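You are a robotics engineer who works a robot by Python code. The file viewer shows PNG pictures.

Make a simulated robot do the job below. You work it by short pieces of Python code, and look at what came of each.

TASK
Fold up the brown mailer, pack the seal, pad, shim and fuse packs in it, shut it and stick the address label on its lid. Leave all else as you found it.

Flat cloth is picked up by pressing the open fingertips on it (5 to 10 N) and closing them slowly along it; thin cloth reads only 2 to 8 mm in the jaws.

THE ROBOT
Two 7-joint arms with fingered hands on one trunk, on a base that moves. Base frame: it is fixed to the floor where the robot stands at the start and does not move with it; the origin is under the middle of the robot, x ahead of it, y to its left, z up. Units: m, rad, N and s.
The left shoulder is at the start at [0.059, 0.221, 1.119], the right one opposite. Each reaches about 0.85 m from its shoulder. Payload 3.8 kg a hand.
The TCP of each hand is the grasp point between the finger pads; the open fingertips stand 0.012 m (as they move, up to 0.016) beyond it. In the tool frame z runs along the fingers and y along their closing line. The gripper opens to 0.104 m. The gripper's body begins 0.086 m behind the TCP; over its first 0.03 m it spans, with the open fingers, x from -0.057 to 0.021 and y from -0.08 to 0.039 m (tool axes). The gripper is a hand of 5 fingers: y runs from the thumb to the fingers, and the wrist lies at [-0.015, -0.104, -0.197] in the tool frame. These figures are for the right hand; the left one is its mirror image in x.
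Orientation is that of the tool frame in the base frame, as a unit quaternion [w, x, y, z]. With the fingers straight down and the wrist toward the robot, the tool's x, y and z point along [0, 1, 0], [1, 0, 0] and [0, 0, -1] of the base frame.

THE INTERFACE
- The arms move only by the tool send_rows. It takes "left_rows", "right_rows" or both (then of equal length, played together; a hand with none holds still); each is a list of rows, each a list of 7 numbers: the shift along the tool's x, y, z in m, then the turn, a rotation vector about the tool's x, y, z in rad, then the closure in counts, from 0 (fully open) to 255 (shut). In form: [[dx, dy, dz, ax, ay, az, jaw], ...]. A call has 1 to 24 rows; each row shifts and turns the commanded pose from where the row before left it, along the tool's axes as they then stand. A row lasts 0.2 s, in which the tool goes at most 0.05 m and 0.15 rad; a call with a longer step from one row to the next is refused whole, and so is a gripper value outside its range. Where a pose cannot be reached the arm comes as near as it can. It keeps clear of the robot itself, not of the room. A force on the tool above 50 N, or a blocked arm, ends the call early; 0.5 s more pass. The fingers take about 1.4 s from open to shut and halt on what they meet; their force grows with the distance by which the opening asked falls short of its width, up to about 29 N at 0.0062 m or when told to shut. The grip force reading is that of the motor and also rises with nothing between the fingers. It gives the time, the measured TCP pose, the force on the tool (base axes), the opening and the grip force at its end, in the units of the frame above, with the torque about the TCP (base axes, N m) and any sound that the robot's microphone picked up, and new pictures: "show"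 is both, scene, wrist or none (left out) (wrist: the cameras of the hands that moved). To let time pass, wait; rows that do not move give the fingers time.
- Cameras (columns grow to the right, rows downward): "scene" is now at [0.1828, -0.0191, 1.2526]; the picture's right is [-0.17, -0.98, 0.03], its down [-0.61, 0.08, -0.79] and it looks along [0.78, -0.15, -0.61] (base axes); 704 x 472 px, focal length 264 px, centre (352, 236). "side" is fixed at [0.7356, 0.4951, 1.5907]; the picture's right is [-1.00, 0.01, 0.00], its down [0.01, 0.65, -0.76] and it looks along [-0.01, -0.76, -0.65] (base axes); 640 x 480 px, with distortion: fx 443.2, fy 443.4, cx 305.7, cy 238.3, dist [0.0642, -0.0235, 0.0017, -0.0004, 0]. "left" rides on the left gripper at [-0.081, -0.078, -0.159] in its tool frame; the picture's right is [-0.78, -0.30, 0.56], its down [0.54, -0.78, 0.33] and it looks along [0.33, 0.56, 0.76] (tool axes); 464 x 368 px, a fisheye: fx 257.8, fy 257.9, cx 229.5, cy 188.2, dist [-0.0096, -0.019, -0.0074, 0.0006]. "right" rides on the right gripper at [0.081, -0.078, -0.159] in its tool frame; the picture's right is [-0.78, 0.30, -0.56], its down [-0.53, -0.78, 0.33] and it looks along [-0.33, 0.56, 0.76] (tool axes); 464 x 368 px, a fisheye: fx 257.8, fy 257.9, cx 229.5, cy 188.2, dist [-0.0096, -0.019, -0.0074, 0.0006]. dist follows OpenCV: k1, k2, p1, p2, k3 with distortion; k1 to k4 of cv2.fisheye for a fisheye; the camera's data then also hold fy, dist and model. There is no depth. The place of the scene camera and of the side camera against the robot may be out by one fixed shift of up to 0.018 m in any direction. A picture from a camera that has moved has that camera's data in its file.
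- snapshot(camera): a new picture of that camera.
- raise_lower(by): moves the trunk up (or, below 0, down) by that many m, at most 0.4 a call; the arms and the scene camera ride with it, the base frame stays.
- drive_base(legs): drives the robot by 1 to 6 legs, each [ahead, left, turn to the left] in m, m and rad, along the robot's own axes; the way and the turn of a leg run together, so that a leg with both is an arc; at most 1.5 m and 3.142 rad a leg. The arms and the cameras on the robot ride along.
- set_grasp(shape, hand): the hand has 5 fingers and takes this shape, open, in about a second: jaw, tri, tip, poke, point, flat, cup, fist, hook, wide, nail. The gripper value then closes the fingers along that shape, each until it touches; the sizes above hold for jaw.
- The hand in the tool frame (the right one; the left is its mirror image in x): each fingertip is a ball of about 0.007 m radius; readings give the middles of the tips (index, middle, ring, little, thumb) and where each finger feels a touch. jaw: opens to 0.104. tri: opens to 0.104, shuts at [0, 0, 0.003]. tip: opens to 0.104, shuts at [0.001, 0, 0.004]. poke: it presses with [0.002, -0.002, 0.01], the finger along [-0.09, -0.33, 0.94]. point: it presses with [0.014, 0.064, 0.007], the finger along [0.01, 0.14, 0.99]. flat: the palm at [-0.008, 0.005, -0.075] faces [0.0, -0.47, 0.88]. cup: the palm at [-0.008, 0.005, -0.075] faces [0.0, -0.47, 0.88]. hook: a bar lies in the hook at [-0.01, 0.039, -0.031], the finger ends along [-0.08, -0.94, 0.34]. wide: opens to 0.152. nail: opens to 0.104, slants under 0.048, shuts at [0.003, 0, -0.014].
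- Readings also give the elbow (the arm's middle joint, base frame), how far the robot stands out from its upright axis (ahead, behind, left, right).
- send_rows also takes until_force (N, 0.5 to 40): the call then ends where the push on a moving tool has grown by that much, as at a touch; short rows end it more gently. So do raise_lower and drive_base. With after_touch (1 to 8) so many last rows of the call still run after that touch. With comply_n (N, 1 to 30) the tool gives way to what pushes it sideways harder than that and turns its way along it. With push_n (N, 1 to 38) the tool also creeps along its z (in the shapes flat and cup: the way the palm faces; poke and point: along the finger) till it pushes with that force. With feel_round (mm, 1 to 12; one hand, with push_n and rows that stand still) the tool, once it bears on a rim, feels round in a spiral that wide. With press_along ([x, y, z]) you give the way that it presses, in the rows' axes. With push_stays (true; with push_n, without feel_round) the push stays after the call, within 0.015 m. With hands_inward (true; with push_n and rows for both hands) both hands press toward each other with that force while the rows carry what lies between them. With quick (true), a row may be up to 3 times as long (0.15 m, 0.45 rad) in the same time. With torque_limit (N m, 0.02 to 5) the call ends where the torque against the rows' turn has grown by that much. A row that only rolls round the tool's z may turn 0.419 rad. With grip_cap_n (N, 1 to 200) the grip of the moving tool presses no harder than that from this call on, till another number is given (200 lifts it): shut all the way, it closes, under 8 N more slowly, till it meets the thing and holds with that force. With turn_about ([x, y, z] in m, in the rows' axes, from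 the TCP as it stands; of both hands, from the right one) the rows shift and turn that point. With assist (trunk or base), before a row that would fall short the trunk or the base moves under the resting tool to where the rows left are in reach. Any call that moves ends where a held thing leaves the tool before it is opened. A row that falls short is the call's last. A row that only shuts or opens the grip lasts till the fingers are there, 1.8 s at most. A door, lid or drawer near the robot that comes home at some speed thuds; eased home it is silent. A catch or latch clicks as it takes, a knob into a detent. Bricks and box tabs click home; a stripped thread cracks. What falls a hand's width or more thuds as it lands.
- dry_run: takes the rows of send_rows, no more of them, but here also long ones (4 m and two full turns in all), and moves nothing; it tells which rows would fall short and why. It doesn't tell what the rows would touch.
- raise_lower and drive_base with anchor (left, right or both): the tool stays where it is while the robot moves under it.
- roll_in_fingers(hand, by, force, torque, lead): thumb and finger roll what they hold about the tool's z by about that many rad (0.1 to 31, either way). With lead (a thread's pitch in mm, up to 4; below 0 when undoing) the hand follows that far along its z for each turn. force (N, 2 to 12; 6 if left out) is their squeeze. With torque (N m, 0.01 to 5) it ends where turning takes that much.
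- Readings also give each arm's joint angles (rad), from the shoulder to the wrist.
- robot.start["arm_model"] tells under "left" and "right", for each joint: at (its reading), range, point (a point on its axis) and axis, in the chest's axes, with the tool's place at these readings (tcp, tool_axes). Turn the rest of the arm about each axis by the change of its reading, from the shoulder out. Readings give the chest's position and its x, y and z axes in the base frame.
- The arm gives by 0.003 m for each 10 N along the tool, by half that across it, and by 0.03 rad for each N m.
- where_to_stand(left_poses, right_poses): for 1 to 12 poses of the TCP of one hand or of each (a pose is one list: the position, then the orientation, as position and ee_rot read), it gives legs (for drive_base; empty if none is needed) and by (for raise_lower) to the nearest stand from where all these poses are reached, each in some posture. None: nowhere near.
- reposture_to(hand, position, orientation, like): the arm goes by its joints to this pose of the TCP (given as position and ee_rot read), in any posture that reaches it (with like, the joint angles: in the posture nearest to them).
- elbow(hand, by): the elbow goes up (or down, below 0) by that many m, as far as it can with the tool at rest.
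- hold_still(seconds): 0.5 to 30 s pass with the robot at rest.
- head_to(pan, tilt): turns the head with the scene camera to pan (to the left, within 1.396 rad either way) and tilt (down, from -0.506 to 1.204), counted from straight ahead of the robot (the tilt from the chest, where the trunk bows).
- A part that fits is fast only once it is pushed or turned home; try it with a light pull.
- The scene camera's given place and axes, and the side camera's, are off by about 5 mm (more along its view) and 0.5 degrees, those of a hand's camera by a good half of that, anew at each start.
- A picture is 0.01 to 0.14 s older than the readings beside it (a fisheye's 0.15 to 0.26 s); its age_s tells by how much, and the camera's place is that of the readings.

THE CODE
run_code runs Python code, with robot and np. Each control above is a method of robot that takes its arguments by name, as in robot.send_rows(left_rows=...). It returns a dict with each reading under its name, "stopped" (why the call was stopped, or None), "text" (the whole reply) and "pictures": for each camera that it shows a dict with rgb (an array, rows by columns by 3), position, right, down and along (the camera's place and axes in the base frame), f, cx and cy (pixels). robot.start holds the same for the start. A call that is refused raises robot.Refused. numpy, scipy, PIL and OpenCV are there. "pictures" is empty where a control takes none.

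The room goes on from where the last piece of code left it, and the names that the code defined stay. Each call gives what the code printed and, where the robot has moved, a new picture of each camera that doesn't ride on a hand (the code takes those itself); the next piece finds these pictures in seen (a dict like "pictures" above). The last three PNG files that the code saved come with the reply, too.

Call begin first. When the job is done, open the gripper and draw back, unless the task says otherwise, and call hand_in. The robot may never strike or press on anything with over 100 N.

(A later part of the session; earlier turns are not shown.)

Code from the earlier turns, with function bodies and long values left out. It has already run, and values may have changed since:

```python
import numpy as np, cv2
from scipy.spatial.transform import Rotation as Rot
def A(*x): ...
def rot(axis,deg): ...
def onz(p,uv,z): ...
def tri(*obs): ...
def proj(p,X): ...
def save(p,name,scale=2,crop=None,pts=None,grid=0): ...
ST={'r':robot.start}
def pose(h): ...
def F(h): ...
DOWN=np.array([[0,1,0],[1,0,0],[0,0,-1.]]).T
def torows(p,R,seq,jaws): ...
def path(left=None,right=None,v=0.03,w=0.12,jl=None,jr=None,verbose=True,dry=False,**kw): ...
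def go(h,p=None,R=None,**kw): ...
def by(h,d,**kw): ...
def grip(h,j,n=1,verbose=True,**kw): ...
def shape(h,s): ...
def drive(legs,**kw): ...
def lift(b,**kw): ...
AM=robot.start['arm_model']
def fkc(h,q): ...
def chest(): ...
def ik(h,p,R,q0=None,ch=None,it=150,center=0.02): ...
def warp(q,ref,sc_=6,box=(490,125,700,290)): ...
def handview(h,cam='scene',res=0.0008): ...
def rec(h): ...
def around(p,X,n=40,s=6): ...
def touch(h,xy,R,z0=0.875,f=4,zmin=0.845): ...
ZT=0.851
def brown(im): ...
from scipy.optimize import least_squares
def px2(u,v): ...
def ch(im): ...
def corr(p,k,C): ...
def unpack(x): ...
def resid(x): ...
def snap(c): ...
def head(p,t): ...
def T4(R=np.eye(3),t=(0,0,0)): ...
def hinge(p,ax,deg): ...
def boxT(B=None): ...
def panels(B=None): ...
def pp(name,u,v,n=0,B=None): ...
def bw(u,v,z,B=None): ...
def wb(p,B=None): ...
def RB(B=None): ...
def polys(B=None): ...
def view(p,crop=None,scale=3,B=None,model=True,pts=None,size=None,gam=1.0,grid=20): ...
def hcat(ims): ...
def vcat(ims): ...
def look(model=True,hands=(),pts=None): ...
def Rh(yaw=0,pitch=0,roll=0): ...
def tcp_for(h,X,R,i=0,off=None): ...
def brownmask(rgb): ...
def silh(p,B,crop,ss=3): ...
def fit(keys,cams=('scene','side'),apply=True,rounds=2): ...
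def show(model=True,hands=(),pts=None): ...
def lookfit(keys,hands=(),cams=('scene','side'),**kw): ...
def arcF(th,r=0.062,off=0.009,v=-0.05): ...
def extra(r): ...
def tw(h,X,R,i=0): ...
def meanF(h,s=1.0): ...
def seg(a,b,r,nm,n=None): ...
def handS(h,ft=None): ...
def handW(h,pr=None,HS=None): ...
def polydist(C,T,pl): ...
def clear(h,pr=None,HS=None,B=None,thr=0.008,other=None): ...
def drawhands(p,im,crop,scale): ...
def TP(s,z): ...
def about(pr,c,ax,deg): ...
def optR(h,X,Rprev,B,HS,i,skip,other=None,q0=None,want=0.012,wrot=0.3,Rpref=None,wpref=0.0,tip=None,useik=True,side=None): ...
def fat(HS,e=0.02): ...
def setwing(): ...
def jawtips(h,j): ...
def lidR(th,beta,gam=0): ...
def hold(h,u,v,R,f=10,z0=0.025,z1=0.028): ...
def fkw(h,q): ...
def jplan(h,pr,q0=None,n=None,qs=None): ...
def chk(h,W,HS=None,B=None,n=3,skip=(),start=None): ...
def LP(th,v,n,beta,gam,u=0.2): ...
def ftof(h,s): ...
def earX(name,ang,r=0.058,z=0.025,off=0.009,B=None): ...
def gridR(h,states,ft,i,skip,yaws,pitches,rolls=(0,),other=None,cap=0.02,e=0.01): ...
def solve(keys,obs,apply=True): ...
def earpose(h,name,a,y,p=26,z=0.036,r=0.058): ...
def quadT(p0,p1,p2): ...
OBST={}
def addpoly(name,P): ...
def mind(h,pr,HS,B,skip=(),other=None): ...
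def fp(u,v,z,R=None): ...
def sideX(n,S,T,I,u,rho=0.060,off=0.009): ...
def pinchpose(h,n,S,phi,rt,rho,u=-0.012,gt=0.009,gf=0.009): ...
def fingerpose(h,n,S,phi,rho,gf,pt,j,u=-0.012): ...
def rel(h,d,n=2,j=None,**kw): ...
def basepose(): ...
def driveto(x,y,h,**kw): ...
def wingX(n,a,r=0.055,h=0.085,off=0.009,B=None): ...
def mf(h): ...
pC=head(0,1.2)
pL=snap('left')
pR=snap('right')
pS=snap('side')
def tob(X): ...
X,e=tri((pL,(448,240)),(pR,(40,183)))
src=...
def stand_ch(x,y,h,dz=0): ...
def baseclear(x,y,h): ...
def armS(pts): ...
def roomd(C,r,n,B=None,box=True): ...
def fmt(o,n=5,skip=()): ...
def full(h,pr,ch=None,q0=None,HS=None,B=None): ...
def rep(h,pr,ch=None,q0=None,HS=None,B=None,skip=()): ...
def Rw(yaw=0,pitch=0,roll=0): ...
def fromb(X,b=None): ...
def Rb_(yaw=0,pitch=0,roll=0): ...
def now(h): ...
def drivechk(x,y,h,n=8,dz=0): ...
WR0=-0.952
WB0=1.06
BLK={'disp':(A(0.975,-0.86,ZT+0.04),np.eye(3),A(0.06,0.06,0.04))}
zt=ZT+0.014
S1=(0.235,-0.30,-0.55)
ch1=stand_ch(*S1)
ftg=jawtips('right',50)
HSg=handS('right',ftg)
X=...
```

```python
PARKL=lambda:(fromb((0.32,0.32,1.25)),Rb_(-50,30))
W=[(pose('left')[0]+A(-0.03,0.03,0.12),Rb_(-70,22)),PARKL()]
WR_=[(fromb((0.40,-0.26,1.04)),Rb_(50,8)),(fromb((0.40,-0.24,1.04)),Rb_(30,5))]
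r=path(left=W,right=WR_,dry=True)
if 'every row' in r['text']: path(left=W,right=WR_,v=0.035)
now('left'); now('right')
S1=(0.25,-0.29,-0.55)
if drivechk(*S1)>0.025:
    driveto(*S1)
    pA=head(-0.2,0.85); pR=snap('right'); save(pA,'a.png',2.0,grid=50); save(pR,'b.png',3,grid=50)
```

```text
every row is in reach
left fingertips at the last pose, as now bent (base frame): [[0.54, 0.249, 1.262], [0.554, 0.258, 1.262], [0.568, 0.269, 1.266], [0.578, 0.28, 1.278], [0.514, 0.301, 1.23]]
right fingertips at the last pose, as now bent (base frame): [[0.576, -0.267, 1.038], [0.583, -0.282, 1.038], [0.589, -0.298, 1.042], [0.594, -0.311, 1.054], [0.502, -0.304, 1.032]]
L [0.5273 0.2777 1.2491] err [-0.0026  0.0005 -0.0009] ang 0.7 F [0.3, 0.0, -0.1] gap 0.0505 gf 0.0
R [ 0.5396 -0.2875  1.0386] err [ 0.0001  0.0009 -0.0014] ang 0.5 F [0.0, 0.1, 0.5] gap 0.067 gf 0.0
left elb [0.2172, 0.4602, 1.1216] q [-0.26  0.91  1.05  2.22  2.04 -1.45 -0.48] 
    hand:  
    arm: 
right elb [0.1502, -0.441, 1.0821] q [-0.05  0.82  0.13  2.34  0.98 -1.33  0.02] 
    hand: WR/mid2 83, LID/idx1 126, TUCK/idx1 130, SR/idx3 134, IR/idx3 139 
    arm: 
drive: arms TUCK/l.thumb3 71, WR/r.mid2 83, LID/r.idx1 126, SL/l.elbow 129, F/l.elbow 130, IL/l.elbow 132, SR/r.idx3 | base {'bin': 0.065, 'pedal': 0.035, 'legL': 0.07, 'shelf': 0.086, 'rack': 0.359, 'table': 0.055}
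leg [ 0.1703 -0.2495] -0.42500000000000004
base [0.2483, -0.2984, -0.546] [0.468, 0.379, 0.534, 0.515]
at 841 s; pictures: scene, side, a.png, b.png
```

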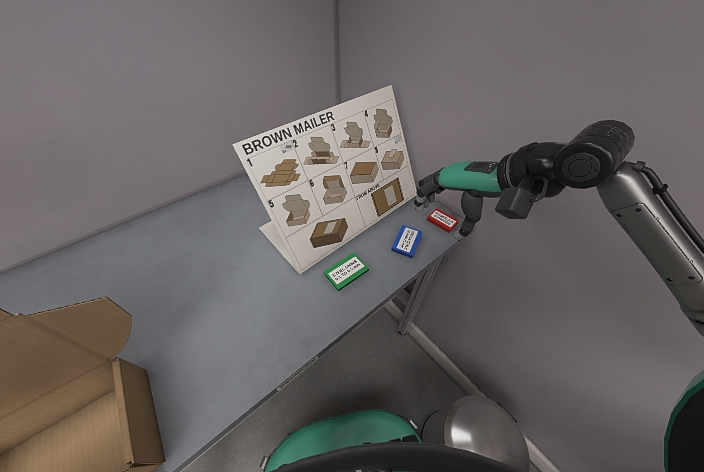

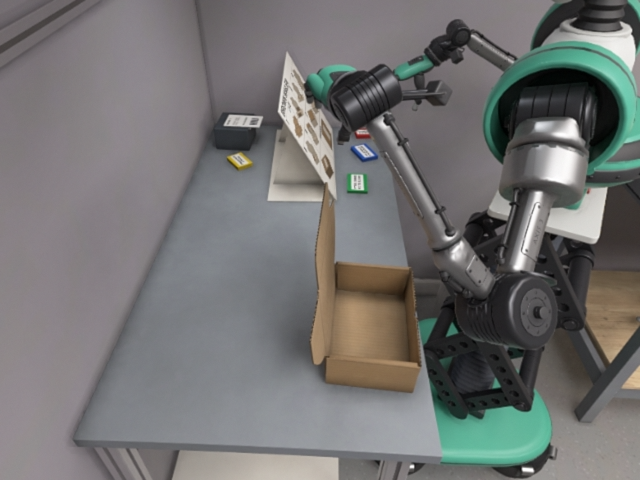

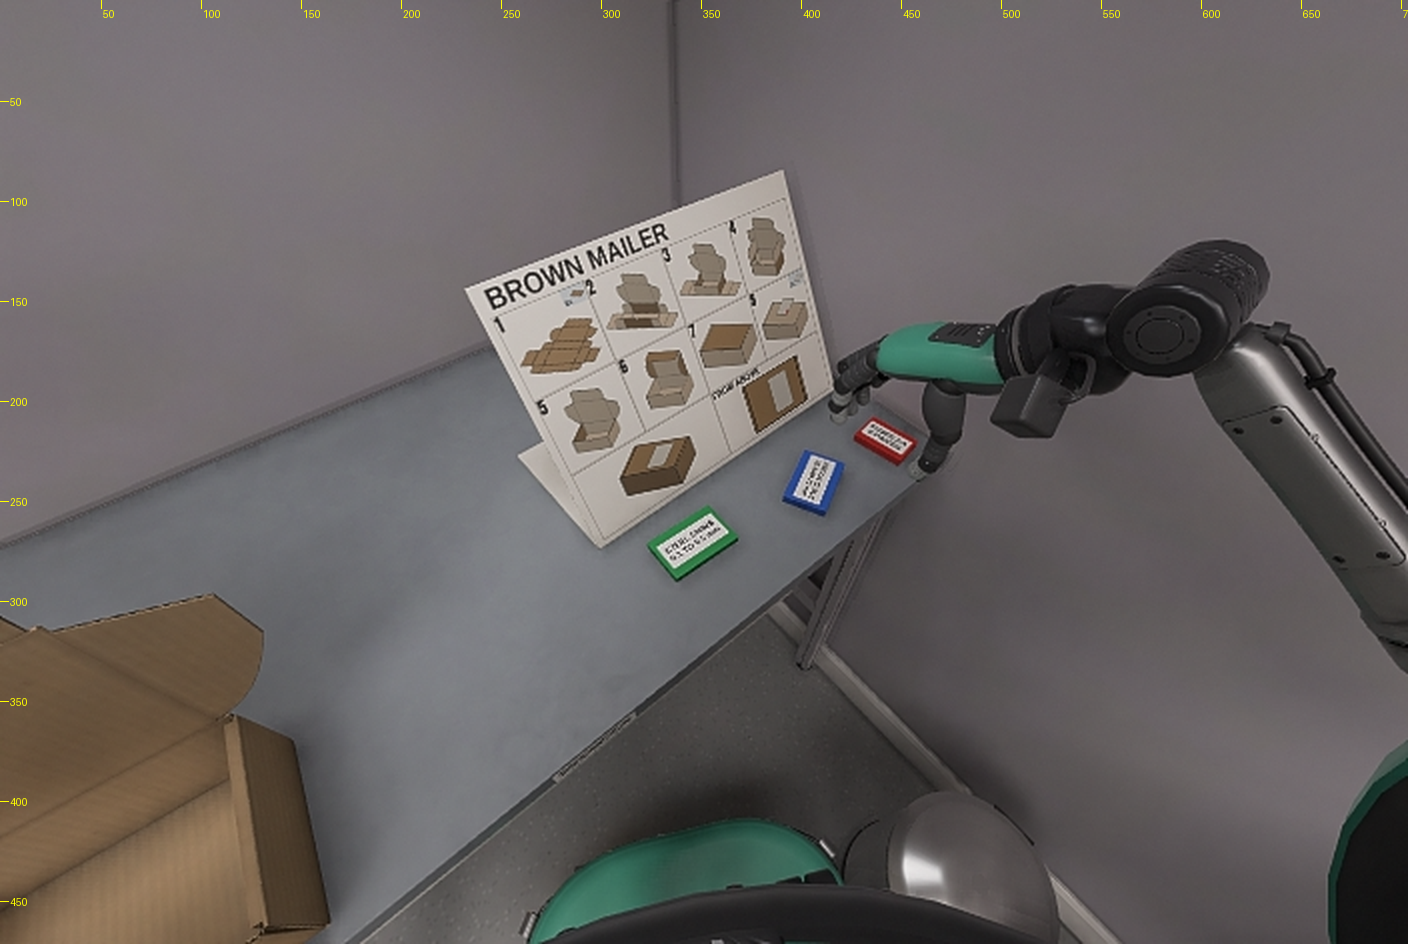

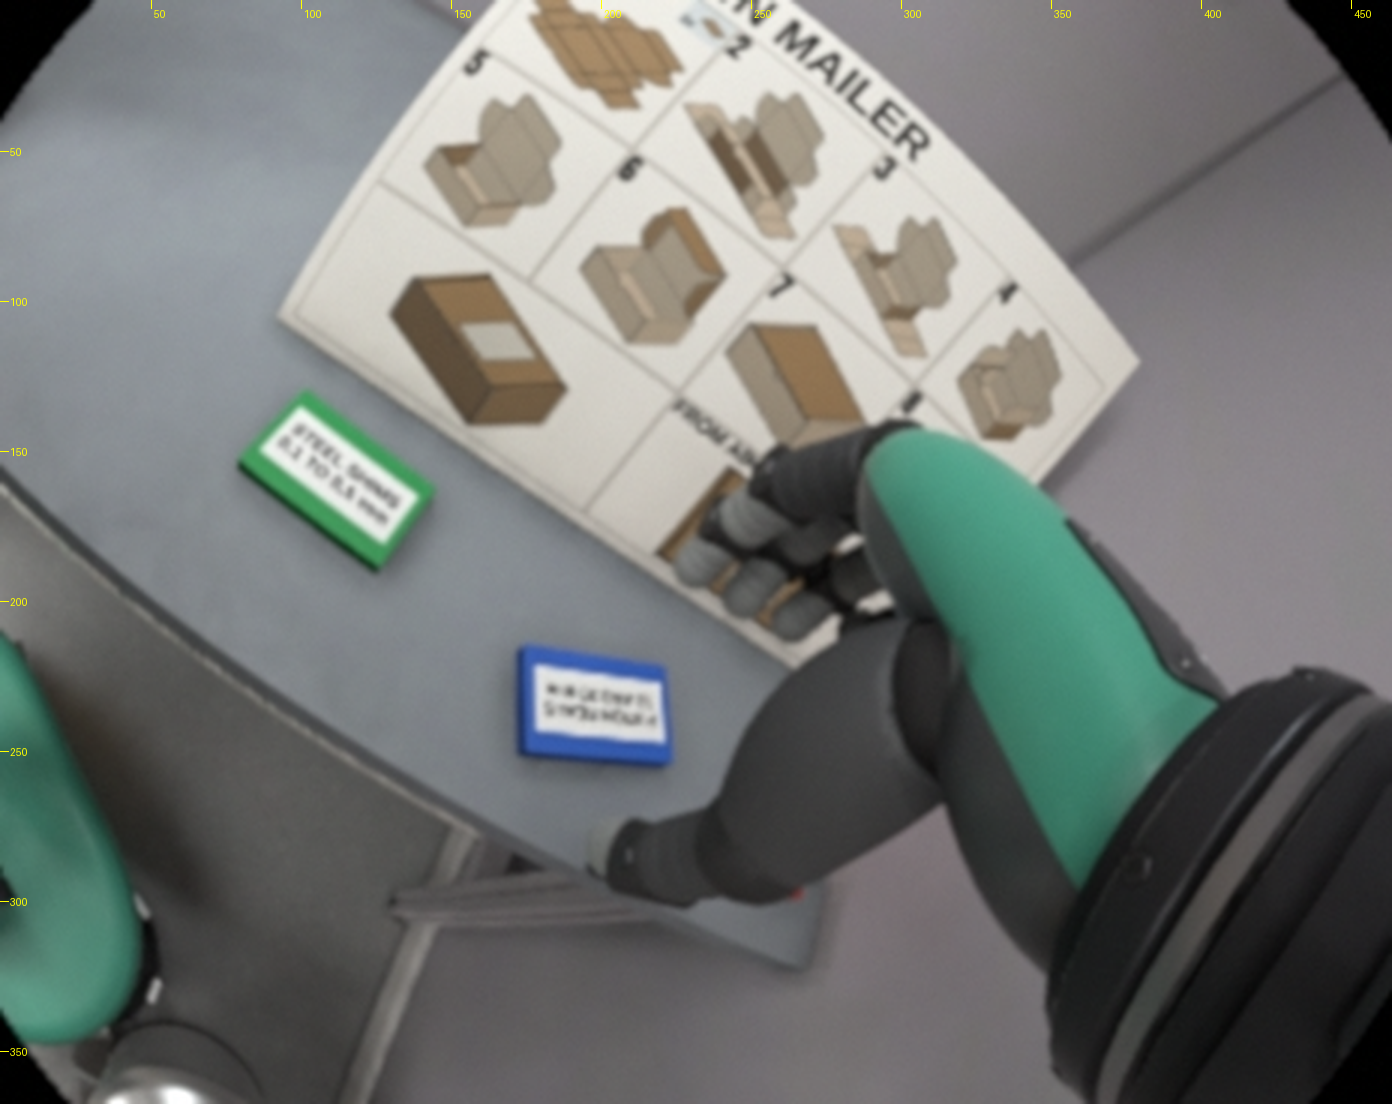

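```python
src=r'''
def cmask(rgb,nm):
    f=rgb.astype(np.float32)+3; R_,G_,B_=f[...,0],f[...,1],f[...,2]; S=f.sum(2)
    v={'green':(G_-np.maximum(R_,B_*0.9))/S-0.02,'blue':(B_-R_)/S-0.06,'red':(R_-np.maximum(G_,B_))/S-0.03,'yellow':(np.minimum(R_,G_)-B_)/S-0.03}[nm]
    return v
def cub(P):
    c=A([[sx*P['L']/2,sy*P['W']/2,z] for z in (0,P['H']) for sx,sy in((1,1),(1,-1),(-1,-1),(-1,1))])
    Rm=P['R'] if 'R' in P else rot([0,0,1],P['yaw'])
    return c@Rm.T+A(P['x'],P['y'],ZT+P.get('z',0))
def outline(p,nm,P,m=12,ss=4):
    uv=proj(p,cub(P)); h,w=p['rgb'].shape[:2]
    c=(max(0,int(uv[:,0].min())-m),max(0,int(uv[:,1].min())-m),min(w,int(uv[:,0].max())+m),min(h,int(uv[:,1].max())+m))
    im=cv2.resize(p['rgb'][c[1]:c[3],c[0]:c[2]],None,fx=ss,fy=ss,interpolation=cv2.INTER_CUBIC); v=cmask(im,nm)
    th=0.42*np.percentile(v[v>0.04],75); M=(v>th).astype(np.uint8)
    cs=cv2.findContours(M,cv2.RETR_EXTERNAL,cv2.CHAIN_APPROX_NONE)[0]; big=max(len(x) for x in cs)
    hull=cv2.convexHull(np.vstack([x for x in cs if len(x)>0.25*big]))[:,0].astype(float)
    return (hull+0.5)/ss-0.5+A(c[0],c[1])
DIRS=np.array([[np.cos(a),np.sin(a)] for a in np.linspace(0,2*np.pi,32,endpoint=False)])
def fitpack(nm,pics,keys=('x','y','yaw','L','W','H')):
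    P=PK[nm]; O=[(outline(p,nm,P)@DIRS.T).max(0) for p in pics]; sc=A([1 if k=='yaw' else 0.001 for k in keys]); x0=A([P[k] for k in keys])
    def f(x):
        Q=dict(P); Q.update(zip(keys,x0+x*sc)); return np.concatenate([(proj(p,cub(Q))@DIRS.T).max(0)-o for p,o in zip(pics,O)])
    s=least_squares(f,np.zeros(len(keys)),loss='soft_l1'); P.update({k:round(float(v),4) for k,v in zip(keys,x0+s.x*sc)})
    print(nm,P,'rms',np.sqrt((s.fun.reshape(len(pics),-1)**2).mean(1)).round(2))
def packview(p,nm,size=420,m=14):
    X=cub(PK[nm]); uv=proj(p,X); c=(int(uv[:,0].min())-m,int(uv[:,1].min())-m,int(uv[:,0].max())+m,int(uv[:,1].max())+m)
    return view(p,c,model=False,pts=X,size=(size,size),grid=0)
def rectify(p,o,ex,ey,w,h,res):
    a,b=np.meshgrid(np.arange(0,w,res),np.arange(0,h,res)); X=A(o)+a.reshape(-1,1)*A(ex)+b.reshape(-1,1)*A(ey)
    uv=proj(p,X).reshape(a.shape+(2,)).astype(np.float32); return cv2.remap(p['rgb'],uv[...,0],uv[...,1],cv2.INTER_LANCZOS4)
def packtop(p,nm,res=0.0002):
    P=PK[nm]; Rm=rot([0,0,1],P['yaw']); ex,ey=Rm[:,0],-Rm[:,1]; w,h=P['L']+0.01,P['W']+0.01
    return rectify(p,A(P['x'],P['y'],ZT+P.get('z',0)+P['H'])-ex*w/2-ey*h/2,ex,ey,w,h,res)
'''
open('lib8.py','w').write(src); exec(src)
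PK={'green':dict(x=0.5827,y=-0.5855,yaw=-95.5,L=0.09,W=0.058,H=0.014),'blue':dict(x=0.544,y=-0.7607,yaw=112,L=0.081,W=0.053,H=0.014),'red':dict(x=0.526,y=-0.894,yaw=182,L=0.07,W=0.043,H=0.014),'yellow':dict(x=0.9353,y=-0.711,yaw=124,L=0.077,W=0.049,H=0.014)}
pS0=pS; pS=snap('side')
fitpack('green',[pA,pS,pR]); fitpack('blue',[pA,pS,pR]); fitpack('red',[pA,pS0]); fitpack('yellow',[pS],('x','y','yaw','L','W'))
save(vcat([hcat([packview(p,n) for p in ps]) for n,ps in(('green',[pA,pS,pR]),('blue',[pA,pS,pR]),('red',[pA,pS0]))]),'a.png',1)
save(hcat([packtop(pA,'red'),packtop(pR,'blue'),packtop(pS,'yellow')]),'b.png',1)
now('right'); now('left')
```

```text
green {'x': 0.5821, 'y': -0.5881, 'yaw': -94.9045, 'L': 0.087, 'W': 0.0527, 'H': 0.0132} rms [0.39 0.71 0.45]
blue {'x': 0.544, 'y': -0.7607, 'yaw': 111.0177, 'L': 0.0801, 'W': 0.0522, 'H': 0.0145} rms [0.33 0.56 0.43]
red {'x': 0.526, 'y': -0.8928, 'yaw': 184.8124, 'L': 0.0678, 'W': 0.0454, 'H': 0.0085} rms [0.3  0.81]
yellow {'x': 0.9367, 'y': -0.7128, 'yaw': 124.974, 'L': 0.0688, 'W': 0.0478, 'H': 0.014} rms [0.21]
right elb [0.0495, -0.6895, 1.0801] q [-0.05  0.82  0.13  2.34  0.98 -1.33  0.02] 
    hand:  
    arm: 
left elb [0.4766, 0.1049, 1.1232] q [-0.26  0.91  1.05  2.22  2.04 -1.45 -0.48] 
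    hand: TUCK/thumb3 72, LID/thumb3 140, WR/thumb3 147 
    arm: SL/elbow 131, F/elbow 132, IL/elbow 134, TUCK/fore 142
at 841 s; pictures: a.png, b.png
```

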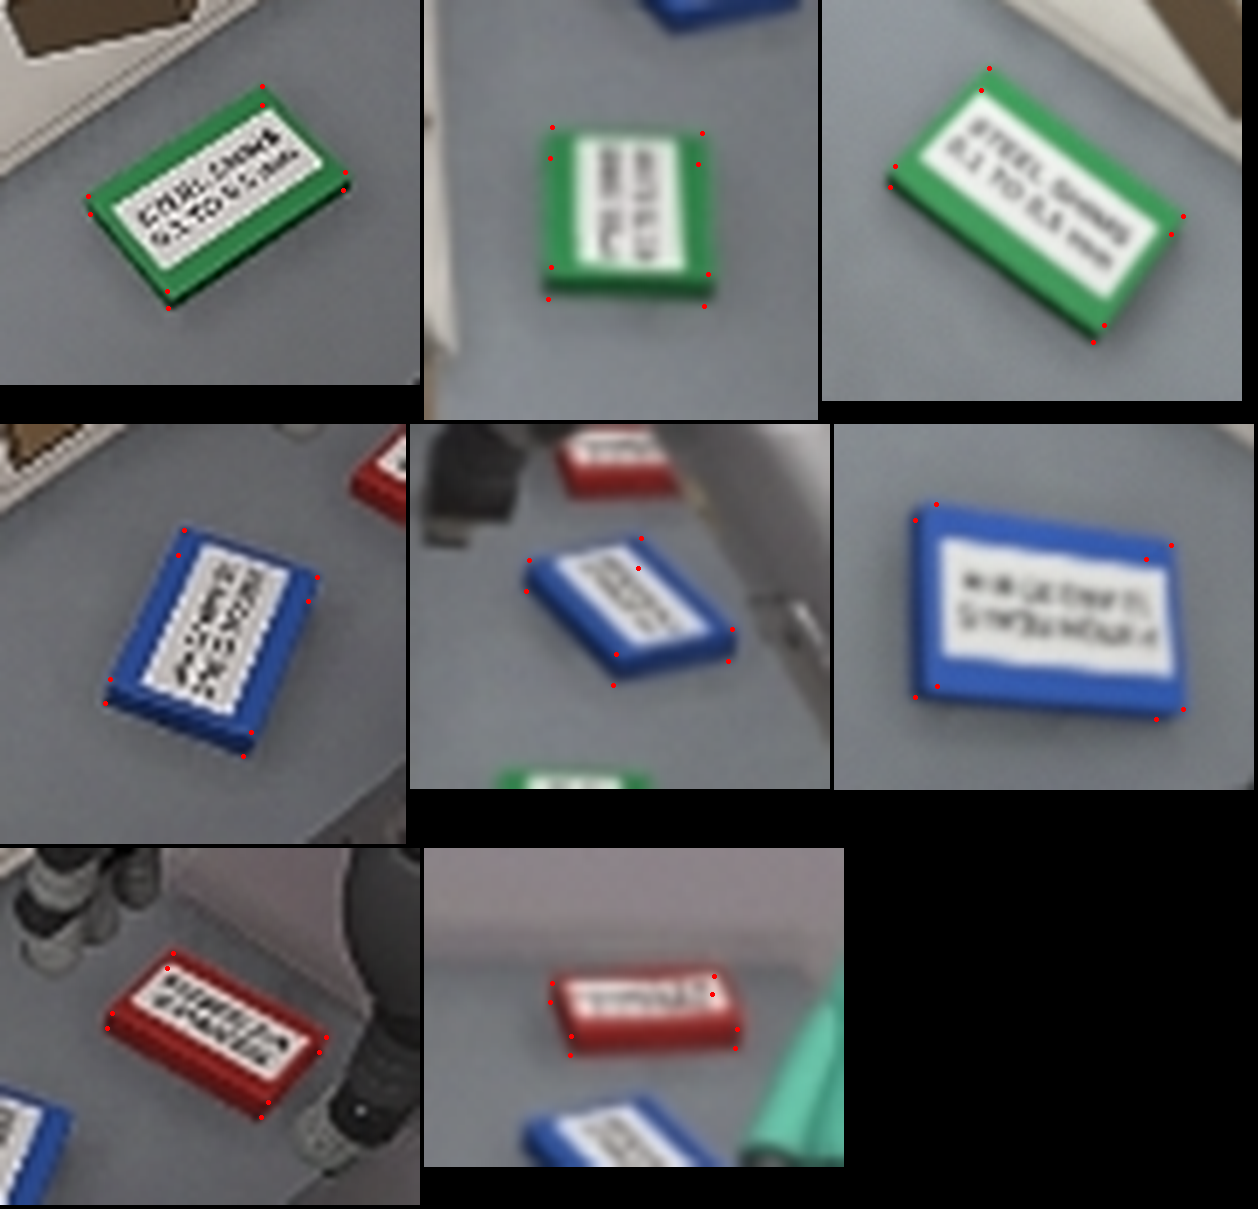

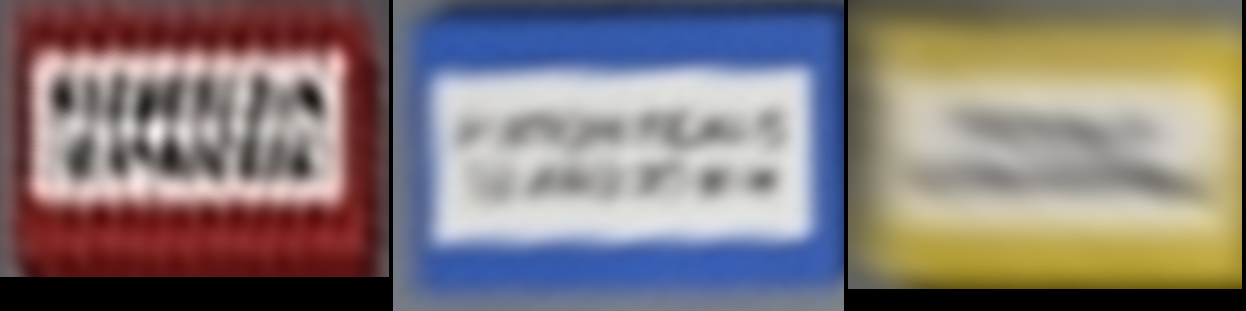

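```python
P=PK['blue']; R=Rw(P['yaw']-90,0); c=A(P['x'],P['y'],ZT)+R[:,0]*0.003
W=[(c+A(0,0,0.12),R,60),(c+A(0,0,0.05),R,60)]
r=path(right=W+[(c+A(0,0,0.012),R)],dry=True)
if 'every row' in r['text']: path(right=W,v=0.025)
now('right')
pR=snap('right'); pS=snap('side'); pA=snap('scene')
fitpack('blue',[pR],('x','y','yaw'))
save(view(pR,(0,0,464,368),3,model=False,pts=np.vstack([cub(PK['blue']),cub(PK['red'])]),grid=50),'a.png',1)
```

```text
every row is in reach
right fingertips at the last pose, as now bent (base frame): [[0.578, -0.739, 0.858], [0.585, -0.754, 0.858], [0.591, -0.77, 0.862], [0.597, -0.783, 0.874], [0.503, -0.774, 0.859]]
R [ 0.5433 -0.7575  0.9011] err [0.0004 0.0004 0.0001] ang 0.1 F [-0.2, -0.2, -0.1] gap 0.0787 gf 0.1
right elb [0.1426, -0.7011, 1.0692] q [ 0.36  0.69 -0.32  1.62  1.14 -1.21 -0.68] 
    hand: table/idx3 37, card/ring2 48, cardfoot/ring3 54, wallR/wrist 82 
    arm: wallR/fore 104
blue {'x': 0.5412, 'y': -0.7587, 'yaw': 112.6777, 'L': 0.0801, 'W': 0.0522, 'H': 0.0145} rms [4.03]
at 843 s; pictures: scene, side, a.png
```

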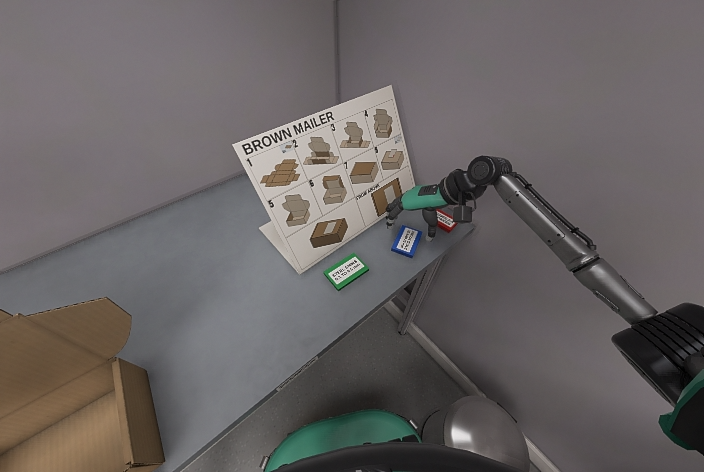

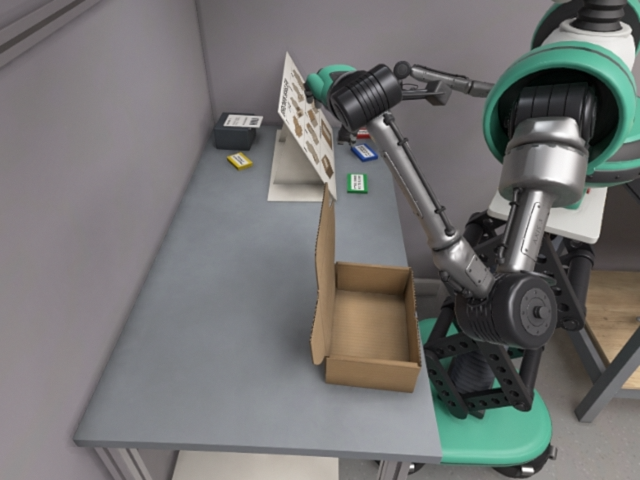

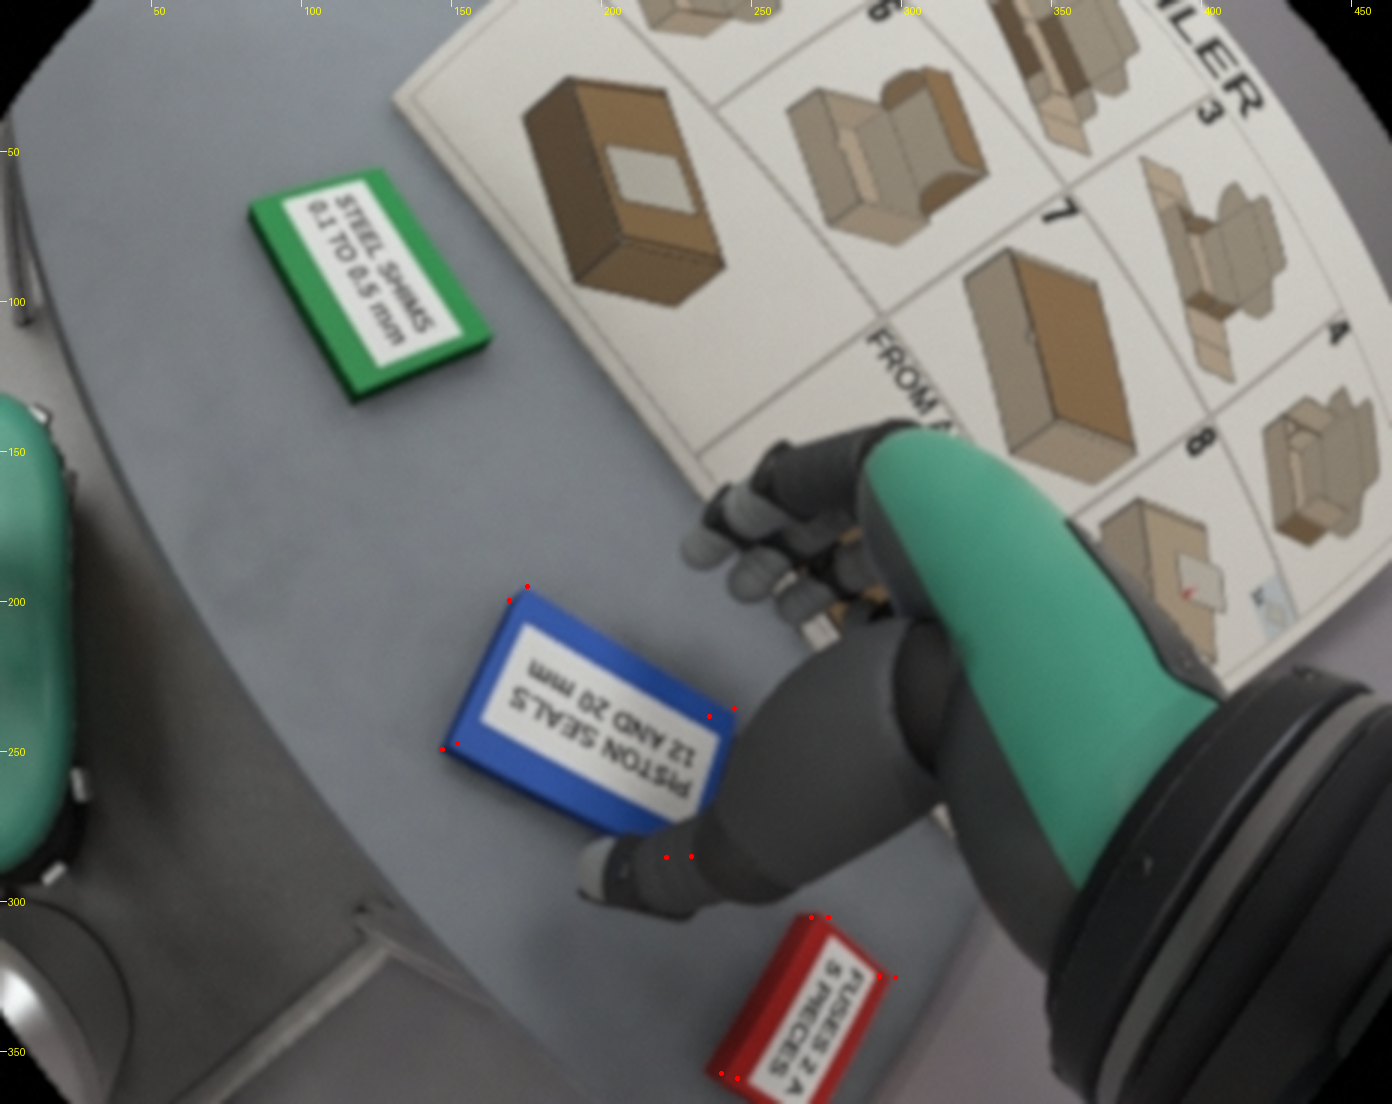

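```python
PK['blue'].update(x=0.543,y=-0.760,yaw=111.5)
def pick(h,p,R,cap=10,j=255):
    r=path(**{h:[(p+A(0,0,0.012),R)]},v=0.01,verbose=False)
    r=path(**{h:[(p+A(0,0,-0.003),R)]},v=0.003,until_force=2,verbose=False); print(r['stopped'],pose(h)[0]-p,F(h))
    path(**{h:[(A(p[0],p[1],pose(h)[0][2]+0.0012),R)]},v=0.003,verbose=False)
    r=grip(h,j,n=3,grip_cap_n=cap); return r
P=PK['blue']; R=Rw(P['yaw']-90,0); c=A(P['x'],P['y'],ZT)+R[:,0]*0.003
pick('right',c+A(0,0,0.012),R)
G_blue=pose('right')
path(right=[(pose('right')[0]+A(0,0,0.03),R)],v=0.008); print(meanF('right',0.7))
pR=snap('right'); save(view(pR,(60,100,400,368),3,model=False,grid=50),'a.png',1)
```

```text
None [-0.0008  0.0011 -0.0003] [-0.5 -0.5  2. ]
R [0.5427, -0.7599, 0.8623] F [0.8, -0.1, 1.1] gap 0.0497 gf 9.7 jaw q [0.346, 0.656, -0.339, 1.524, 1.141, -1.147, -0.761]
  >> left_mean force: [0.02, 0.01, 0.2]
  >> right_mean force: [0.26, 0.22, 0.63]
  >> right_touch: [[0.0057, 0.0243, 0.0046], [-0.0107, 0.0243, 0.0028], [-0.027, 0.0241, 0.0001], -, [0.0011, -0.03, 0.0032]]
  >> right_touch: [[0.0061, 0.0247, 0.0042], [-0.011, 0.0237, 0.0044], [-0.0282, 0.0231, -0.0002], -, [0.0004, -0.0313, 0.0028]]
R [ 0.5429 -0.7579  0.8928] err [0.0002 0.002  0.0005] ang 0.1 F [-0.2, 0.7, -0.1] gap 0.0481 gf 10.0
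(array([-0.18,  0.07, -0.2 ]), [[0.0057, 0.0244, 0.0044], [-0.0112, 0.0238, 0.0034], [-0.0276, 0.0232, 0.0003], None, [-0.0012, -0.0313, 0.0033]])
at 850 s; pictures: scene, side, a.png
```

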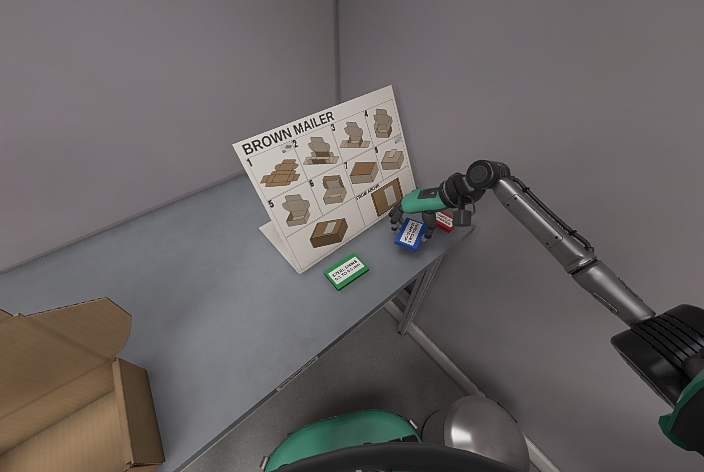

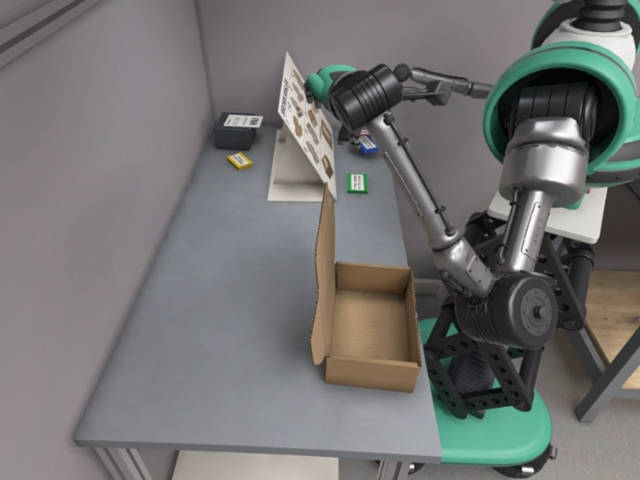

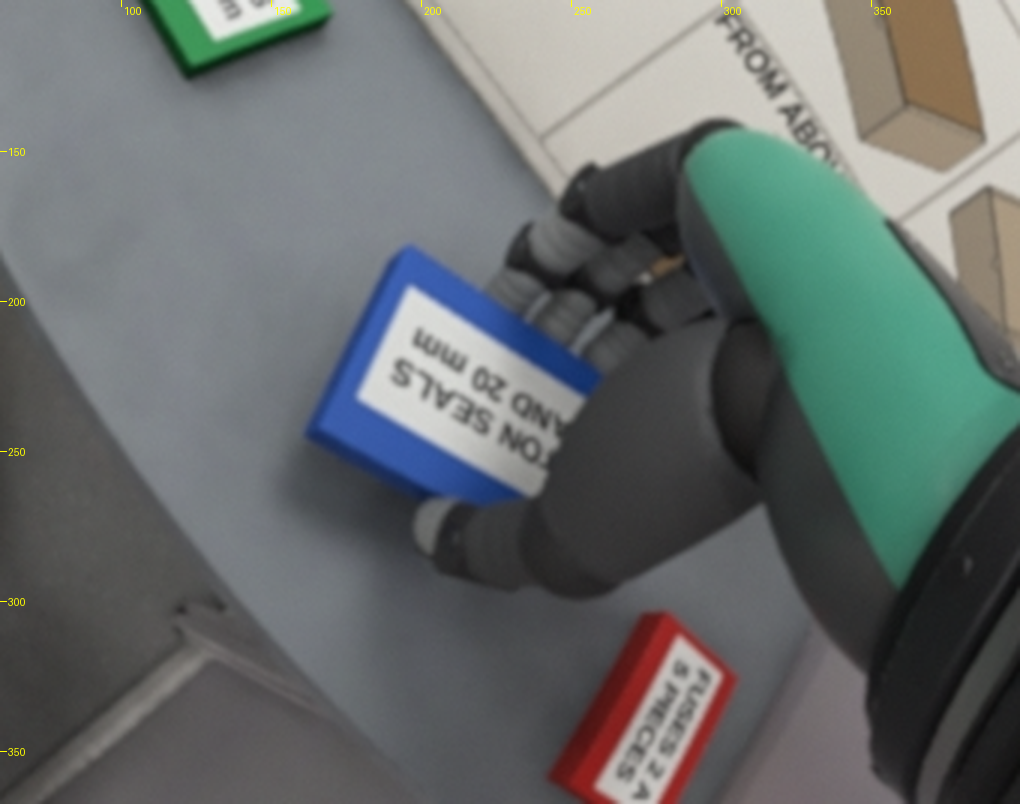

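```python
p,R=pose('right')
W=[(A(p[0],p[1],ZT+0.12),R),(fromb((0.41,-0.24,ZT+0.14)),Rb_(60,0))]
r=path(right=W,dry=True)
if 'every row' in r['text']: path(right=W,v=0.025)
S0=(0.175,-0.04,-0.12)
if drivechk(*S0)>0.02:
    driveto(*S0); head(0,0.85)
    lookfit(['x','y','yaw'])
    R=Rh(90,0); T=(bw(0.003,0.042,0.016),R); 
    chk('right',[(bw(0.0,-0.12,0.135),R),(bw(0.0,0.042,0.125),R),T]); r=path(right=[(bw(0.0,-0.12,0.135),R),(bw(0.0,0.042,0.125),R),T],dry=True); print(ST['r']['right_finger_gap'])
```

```text
every row is in reach
right fingertips at the last pose, as now bent (base frame): [[0.497, -0.698, 0.986], [0.505, -0.713, 0.986], [0.513, -0.728, 0.99], [0.533, -0.734, 1.003], [0.443, -0.735, 0.987]]
  >> right_touch: [[0.0053, 0.0249, 0.0043], [-0.0108, 0.0239, 0.0038], [-0.0272, 0.0233, 0.0005], -, [-0.0002, -0.0314, 0.0031]]
R [ 0.4728 -0.717   0.99  ] err [-0.002  -0.0011 -0.001 ] ang 0.6 F [-0.8, 0.3, 0.4] gap 0.0483 gf 10.3
drive: arms TUCK/l.thumb3 73, WR/r.ring1 81, card/r.lit3 108, wallR/r.wrist 110, SR/r.idx2 126, table/r.mid3 127, SL | base {'bin': 0.058, 'pedal': 0.028, 'legL': 0.084, 'shelf': 0.088, 'rack': 0.353, 'table': 0.057}
leg [-0.1545  0.222 ] 0.42400000000000004
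  >> right_touch: [[0.0077, 0.0235, 0.0036], [-0.0111, 0.0241, 0.0038], [-0.0281, 0.0228, 0.0009], -, [0.0, -0.0307, 0.003]]
base [0.1784, -0.0385, -0.136] [0.48, 0.386, 0.532, 0.522]
fit {'x': 0.6076, 'y': -0.0561, 'yaw': -6.9} cost 527
closest: [('base', 0, 2), ('IL', 2, 2), ('table', 3, 2), ('TL', 4, 2), ('eBL', 7, 2)]
every row is in reach
right fingertips at the last pose, as now bent (base frame): [[0.612, 0.015, 0.864], [0.63, 0.013, 0.864], [0.646, 0.011, 0.867], [0.662, 0.023, 0.881], [0.611, -0.05, 0.865]]
0.0481
at 856 s; pictures: scene, side, a.png
```

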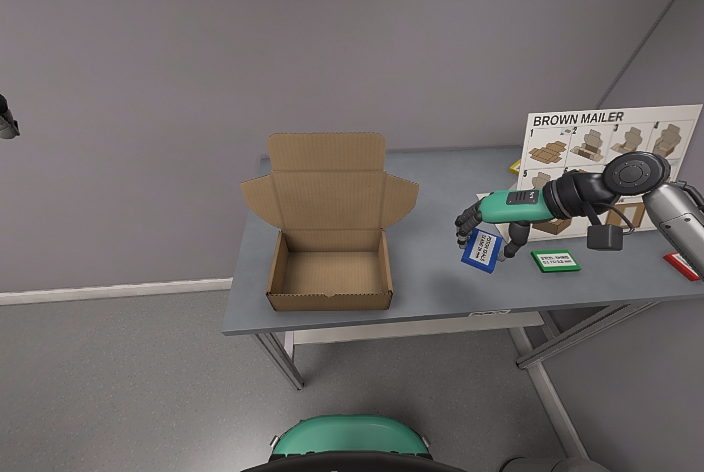

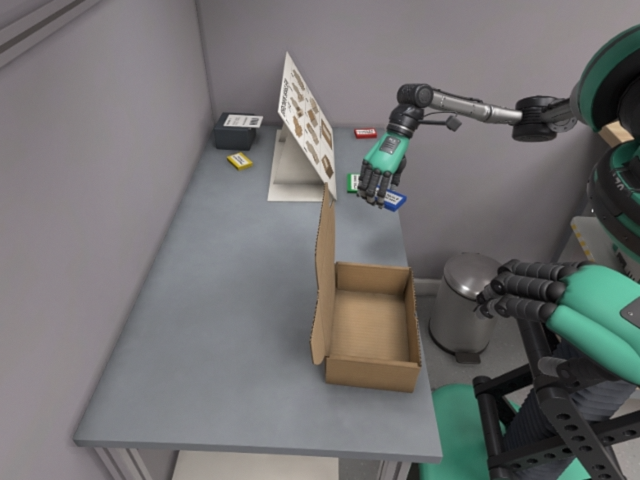

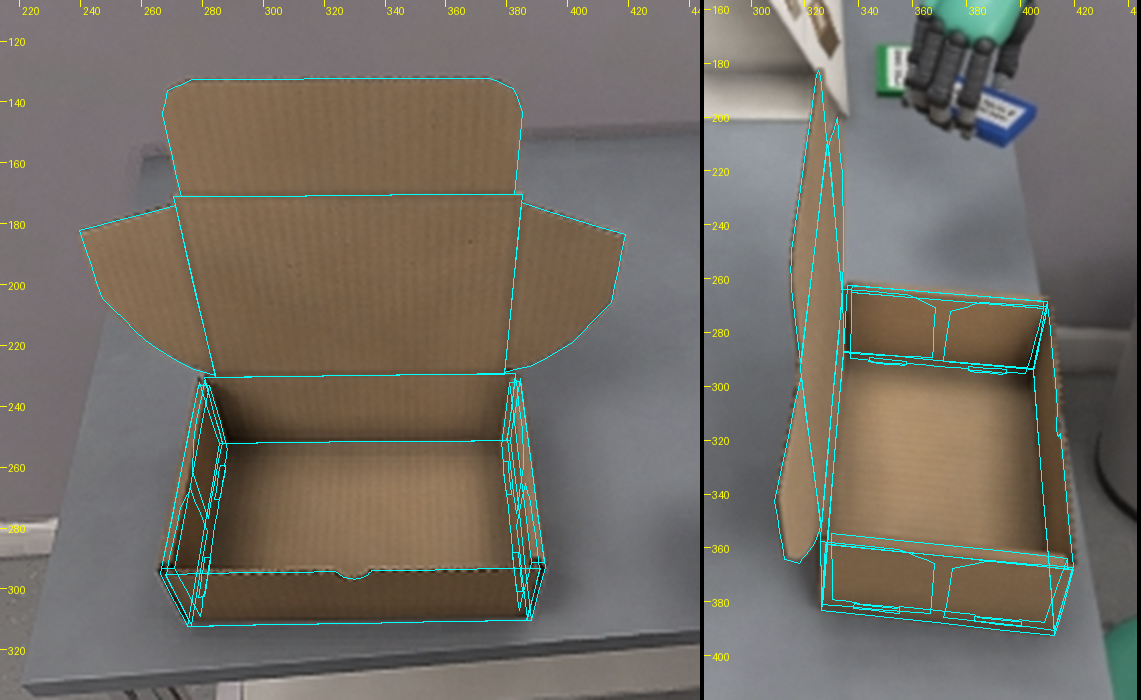

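```python
def inhand(h,nm,cams,ex_tool=(1,0,0),c_tool=(-0.003,-0.0035,0.011),pics=None):
    p,R=pose(h); P=PK[nm]; pics=pics or [snap(c) for c in cams]
    R0=R@np.stack([A(ex_tool),np.cross(A(0,0,-1),A(ex_tool)),A(0,0,-1)],1); c0=p+R@A(c_tool)
    def mk(x):
        c=c0+x[:3]*0.001; return dict(P,x=c[0],y=c[1],z=c[2]-ZT,R=Rot.from_rotvec(np.radians(x[3:])).as_matrix()@R0)
    O=[(outline(q,nm,mk(np.zeros(6)),m=25)@DIRS.T).max(0) for q in pics]
    def f(x):
        e=np.concatenate([(proj(q,cub(mk(x)))@DIRS.T).max(0)-o for q,o in zip(pics,O)])
        return np.r_[np.where(e>0,np.sqrt(np.abs(e)+1)-1,e),0.05*x]
    s=least_squares(f,np.zeros(6)); Q=mk(s.x)
    print('bottom centre in tool',R.T@(A(Q['x'],Q['y'],ZT+Q['z'])-p),'rot (tool axes, deg)',R.T@s.x[3:])
    PK['_']=Q; save(hcat([packview(q,'_',size=500,m=25) for q in pics]),'b.png',1); return R.T@(A(Q['x'],Q['y'],ZT+Q['z'])-p)
PK['blue'].update(W=0.055,H=0.012)
cb=inhand('right','blue',('scene','side','right'))
```

```text
bottom centre in tool [ 0.0078 -0.0111 -0.0289] rot (tool axes, deg) [ 18.9278 -37.5678   7.3485]
at 856 s; pictures: b.png
```

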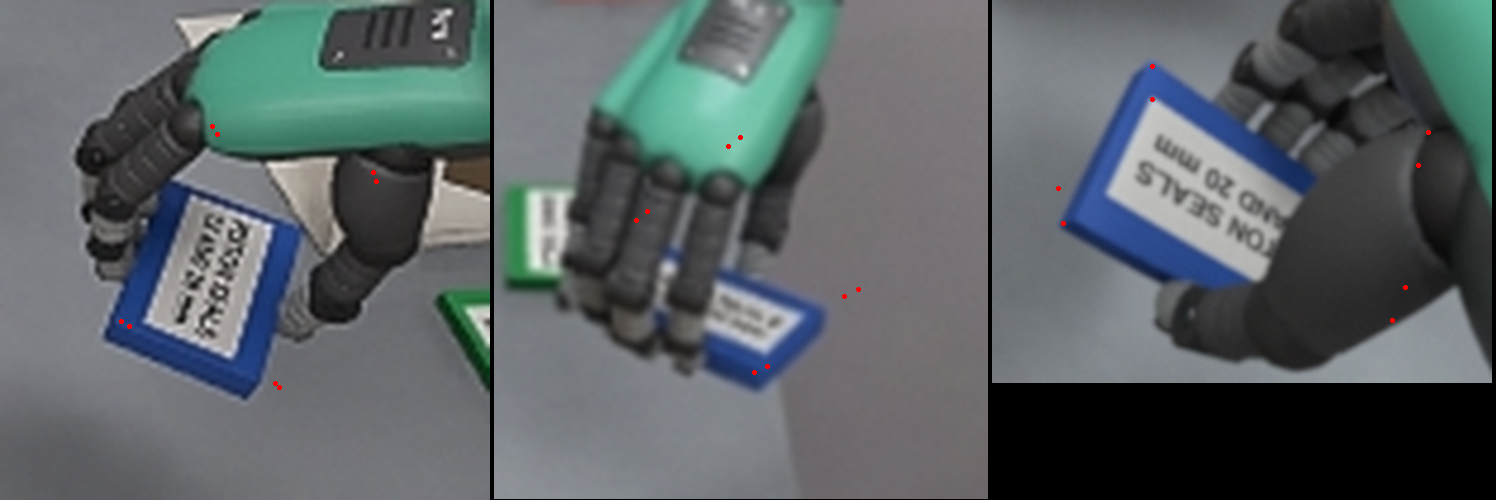

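```python
def place(h,u,v,z,R,jopen,via,zup=0.125):
    W=via+[(bw(u,v,zup),R),(bw(u,v,z+0.01),R)]
    chk(h,W); r=path(**{h:W},dry=True)
    if 'every row' not in r['text']: return
    r=path(**{h:W[:-1]},v=0.025,verbose=False)
    if r['stopped']: return
    r=path(**{h:W[-1:]},v=0.005,until_force=4,verbose=False)
    if r['stopped']: print('early',r['stopped'],wb(pose(h)[0]),F(h)); return
    r=path(**{h:[(bw(u,v,z-0.004),R)]},v=0.002,until_force=2,verbose=False); print(r['stopped'],wb(pose(h)[0]),F(h))
    r=grip(h,jopen,n=3); return r
R=Rh(90,0)
r=place('right',0.003,0.035,0.014,R,100,[(bw(0.0,-0.12,0.135),R)])
look(hands=('right',))
```

```text
closest: [('base', 8, 2), ('IL', 9, 2), ('table', 11, 2), ('TL', 13, 2), ('eBL', 14, 2)]
every row is in reach
right fingertips at the last pose, as now bent (base frame): [[0.611, 0.008, 0.872], [0.629, 0.006, 0.872], [0.646, 0.004, 0.875], [0.661, 0.016, 0.889], [0.61, -0.057, 0.873]]
stopped in row 7 (right hand): the force on the tool changed by as much as was asked; the commanded pose now lies on the row's line, as far along as the tool got [0.0017 0.0348 0.0145] [1.3 0.7 0.7]
R [0.6136, -0.0213, 0.8654] F [0.8, 0.6, 0.1] gap 0.062 gf 0.1 jaw q [0.649, 0.185, -0.876, 1.384, 1.054, -1.225, -0.86]
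  >> left_mean force: [-0.14, -0.17, 0.05]
  >> right_mean force: [-0.06, 0.02, 0.92]
at 868 s; pictures: scene, side, a.png, b.png
```

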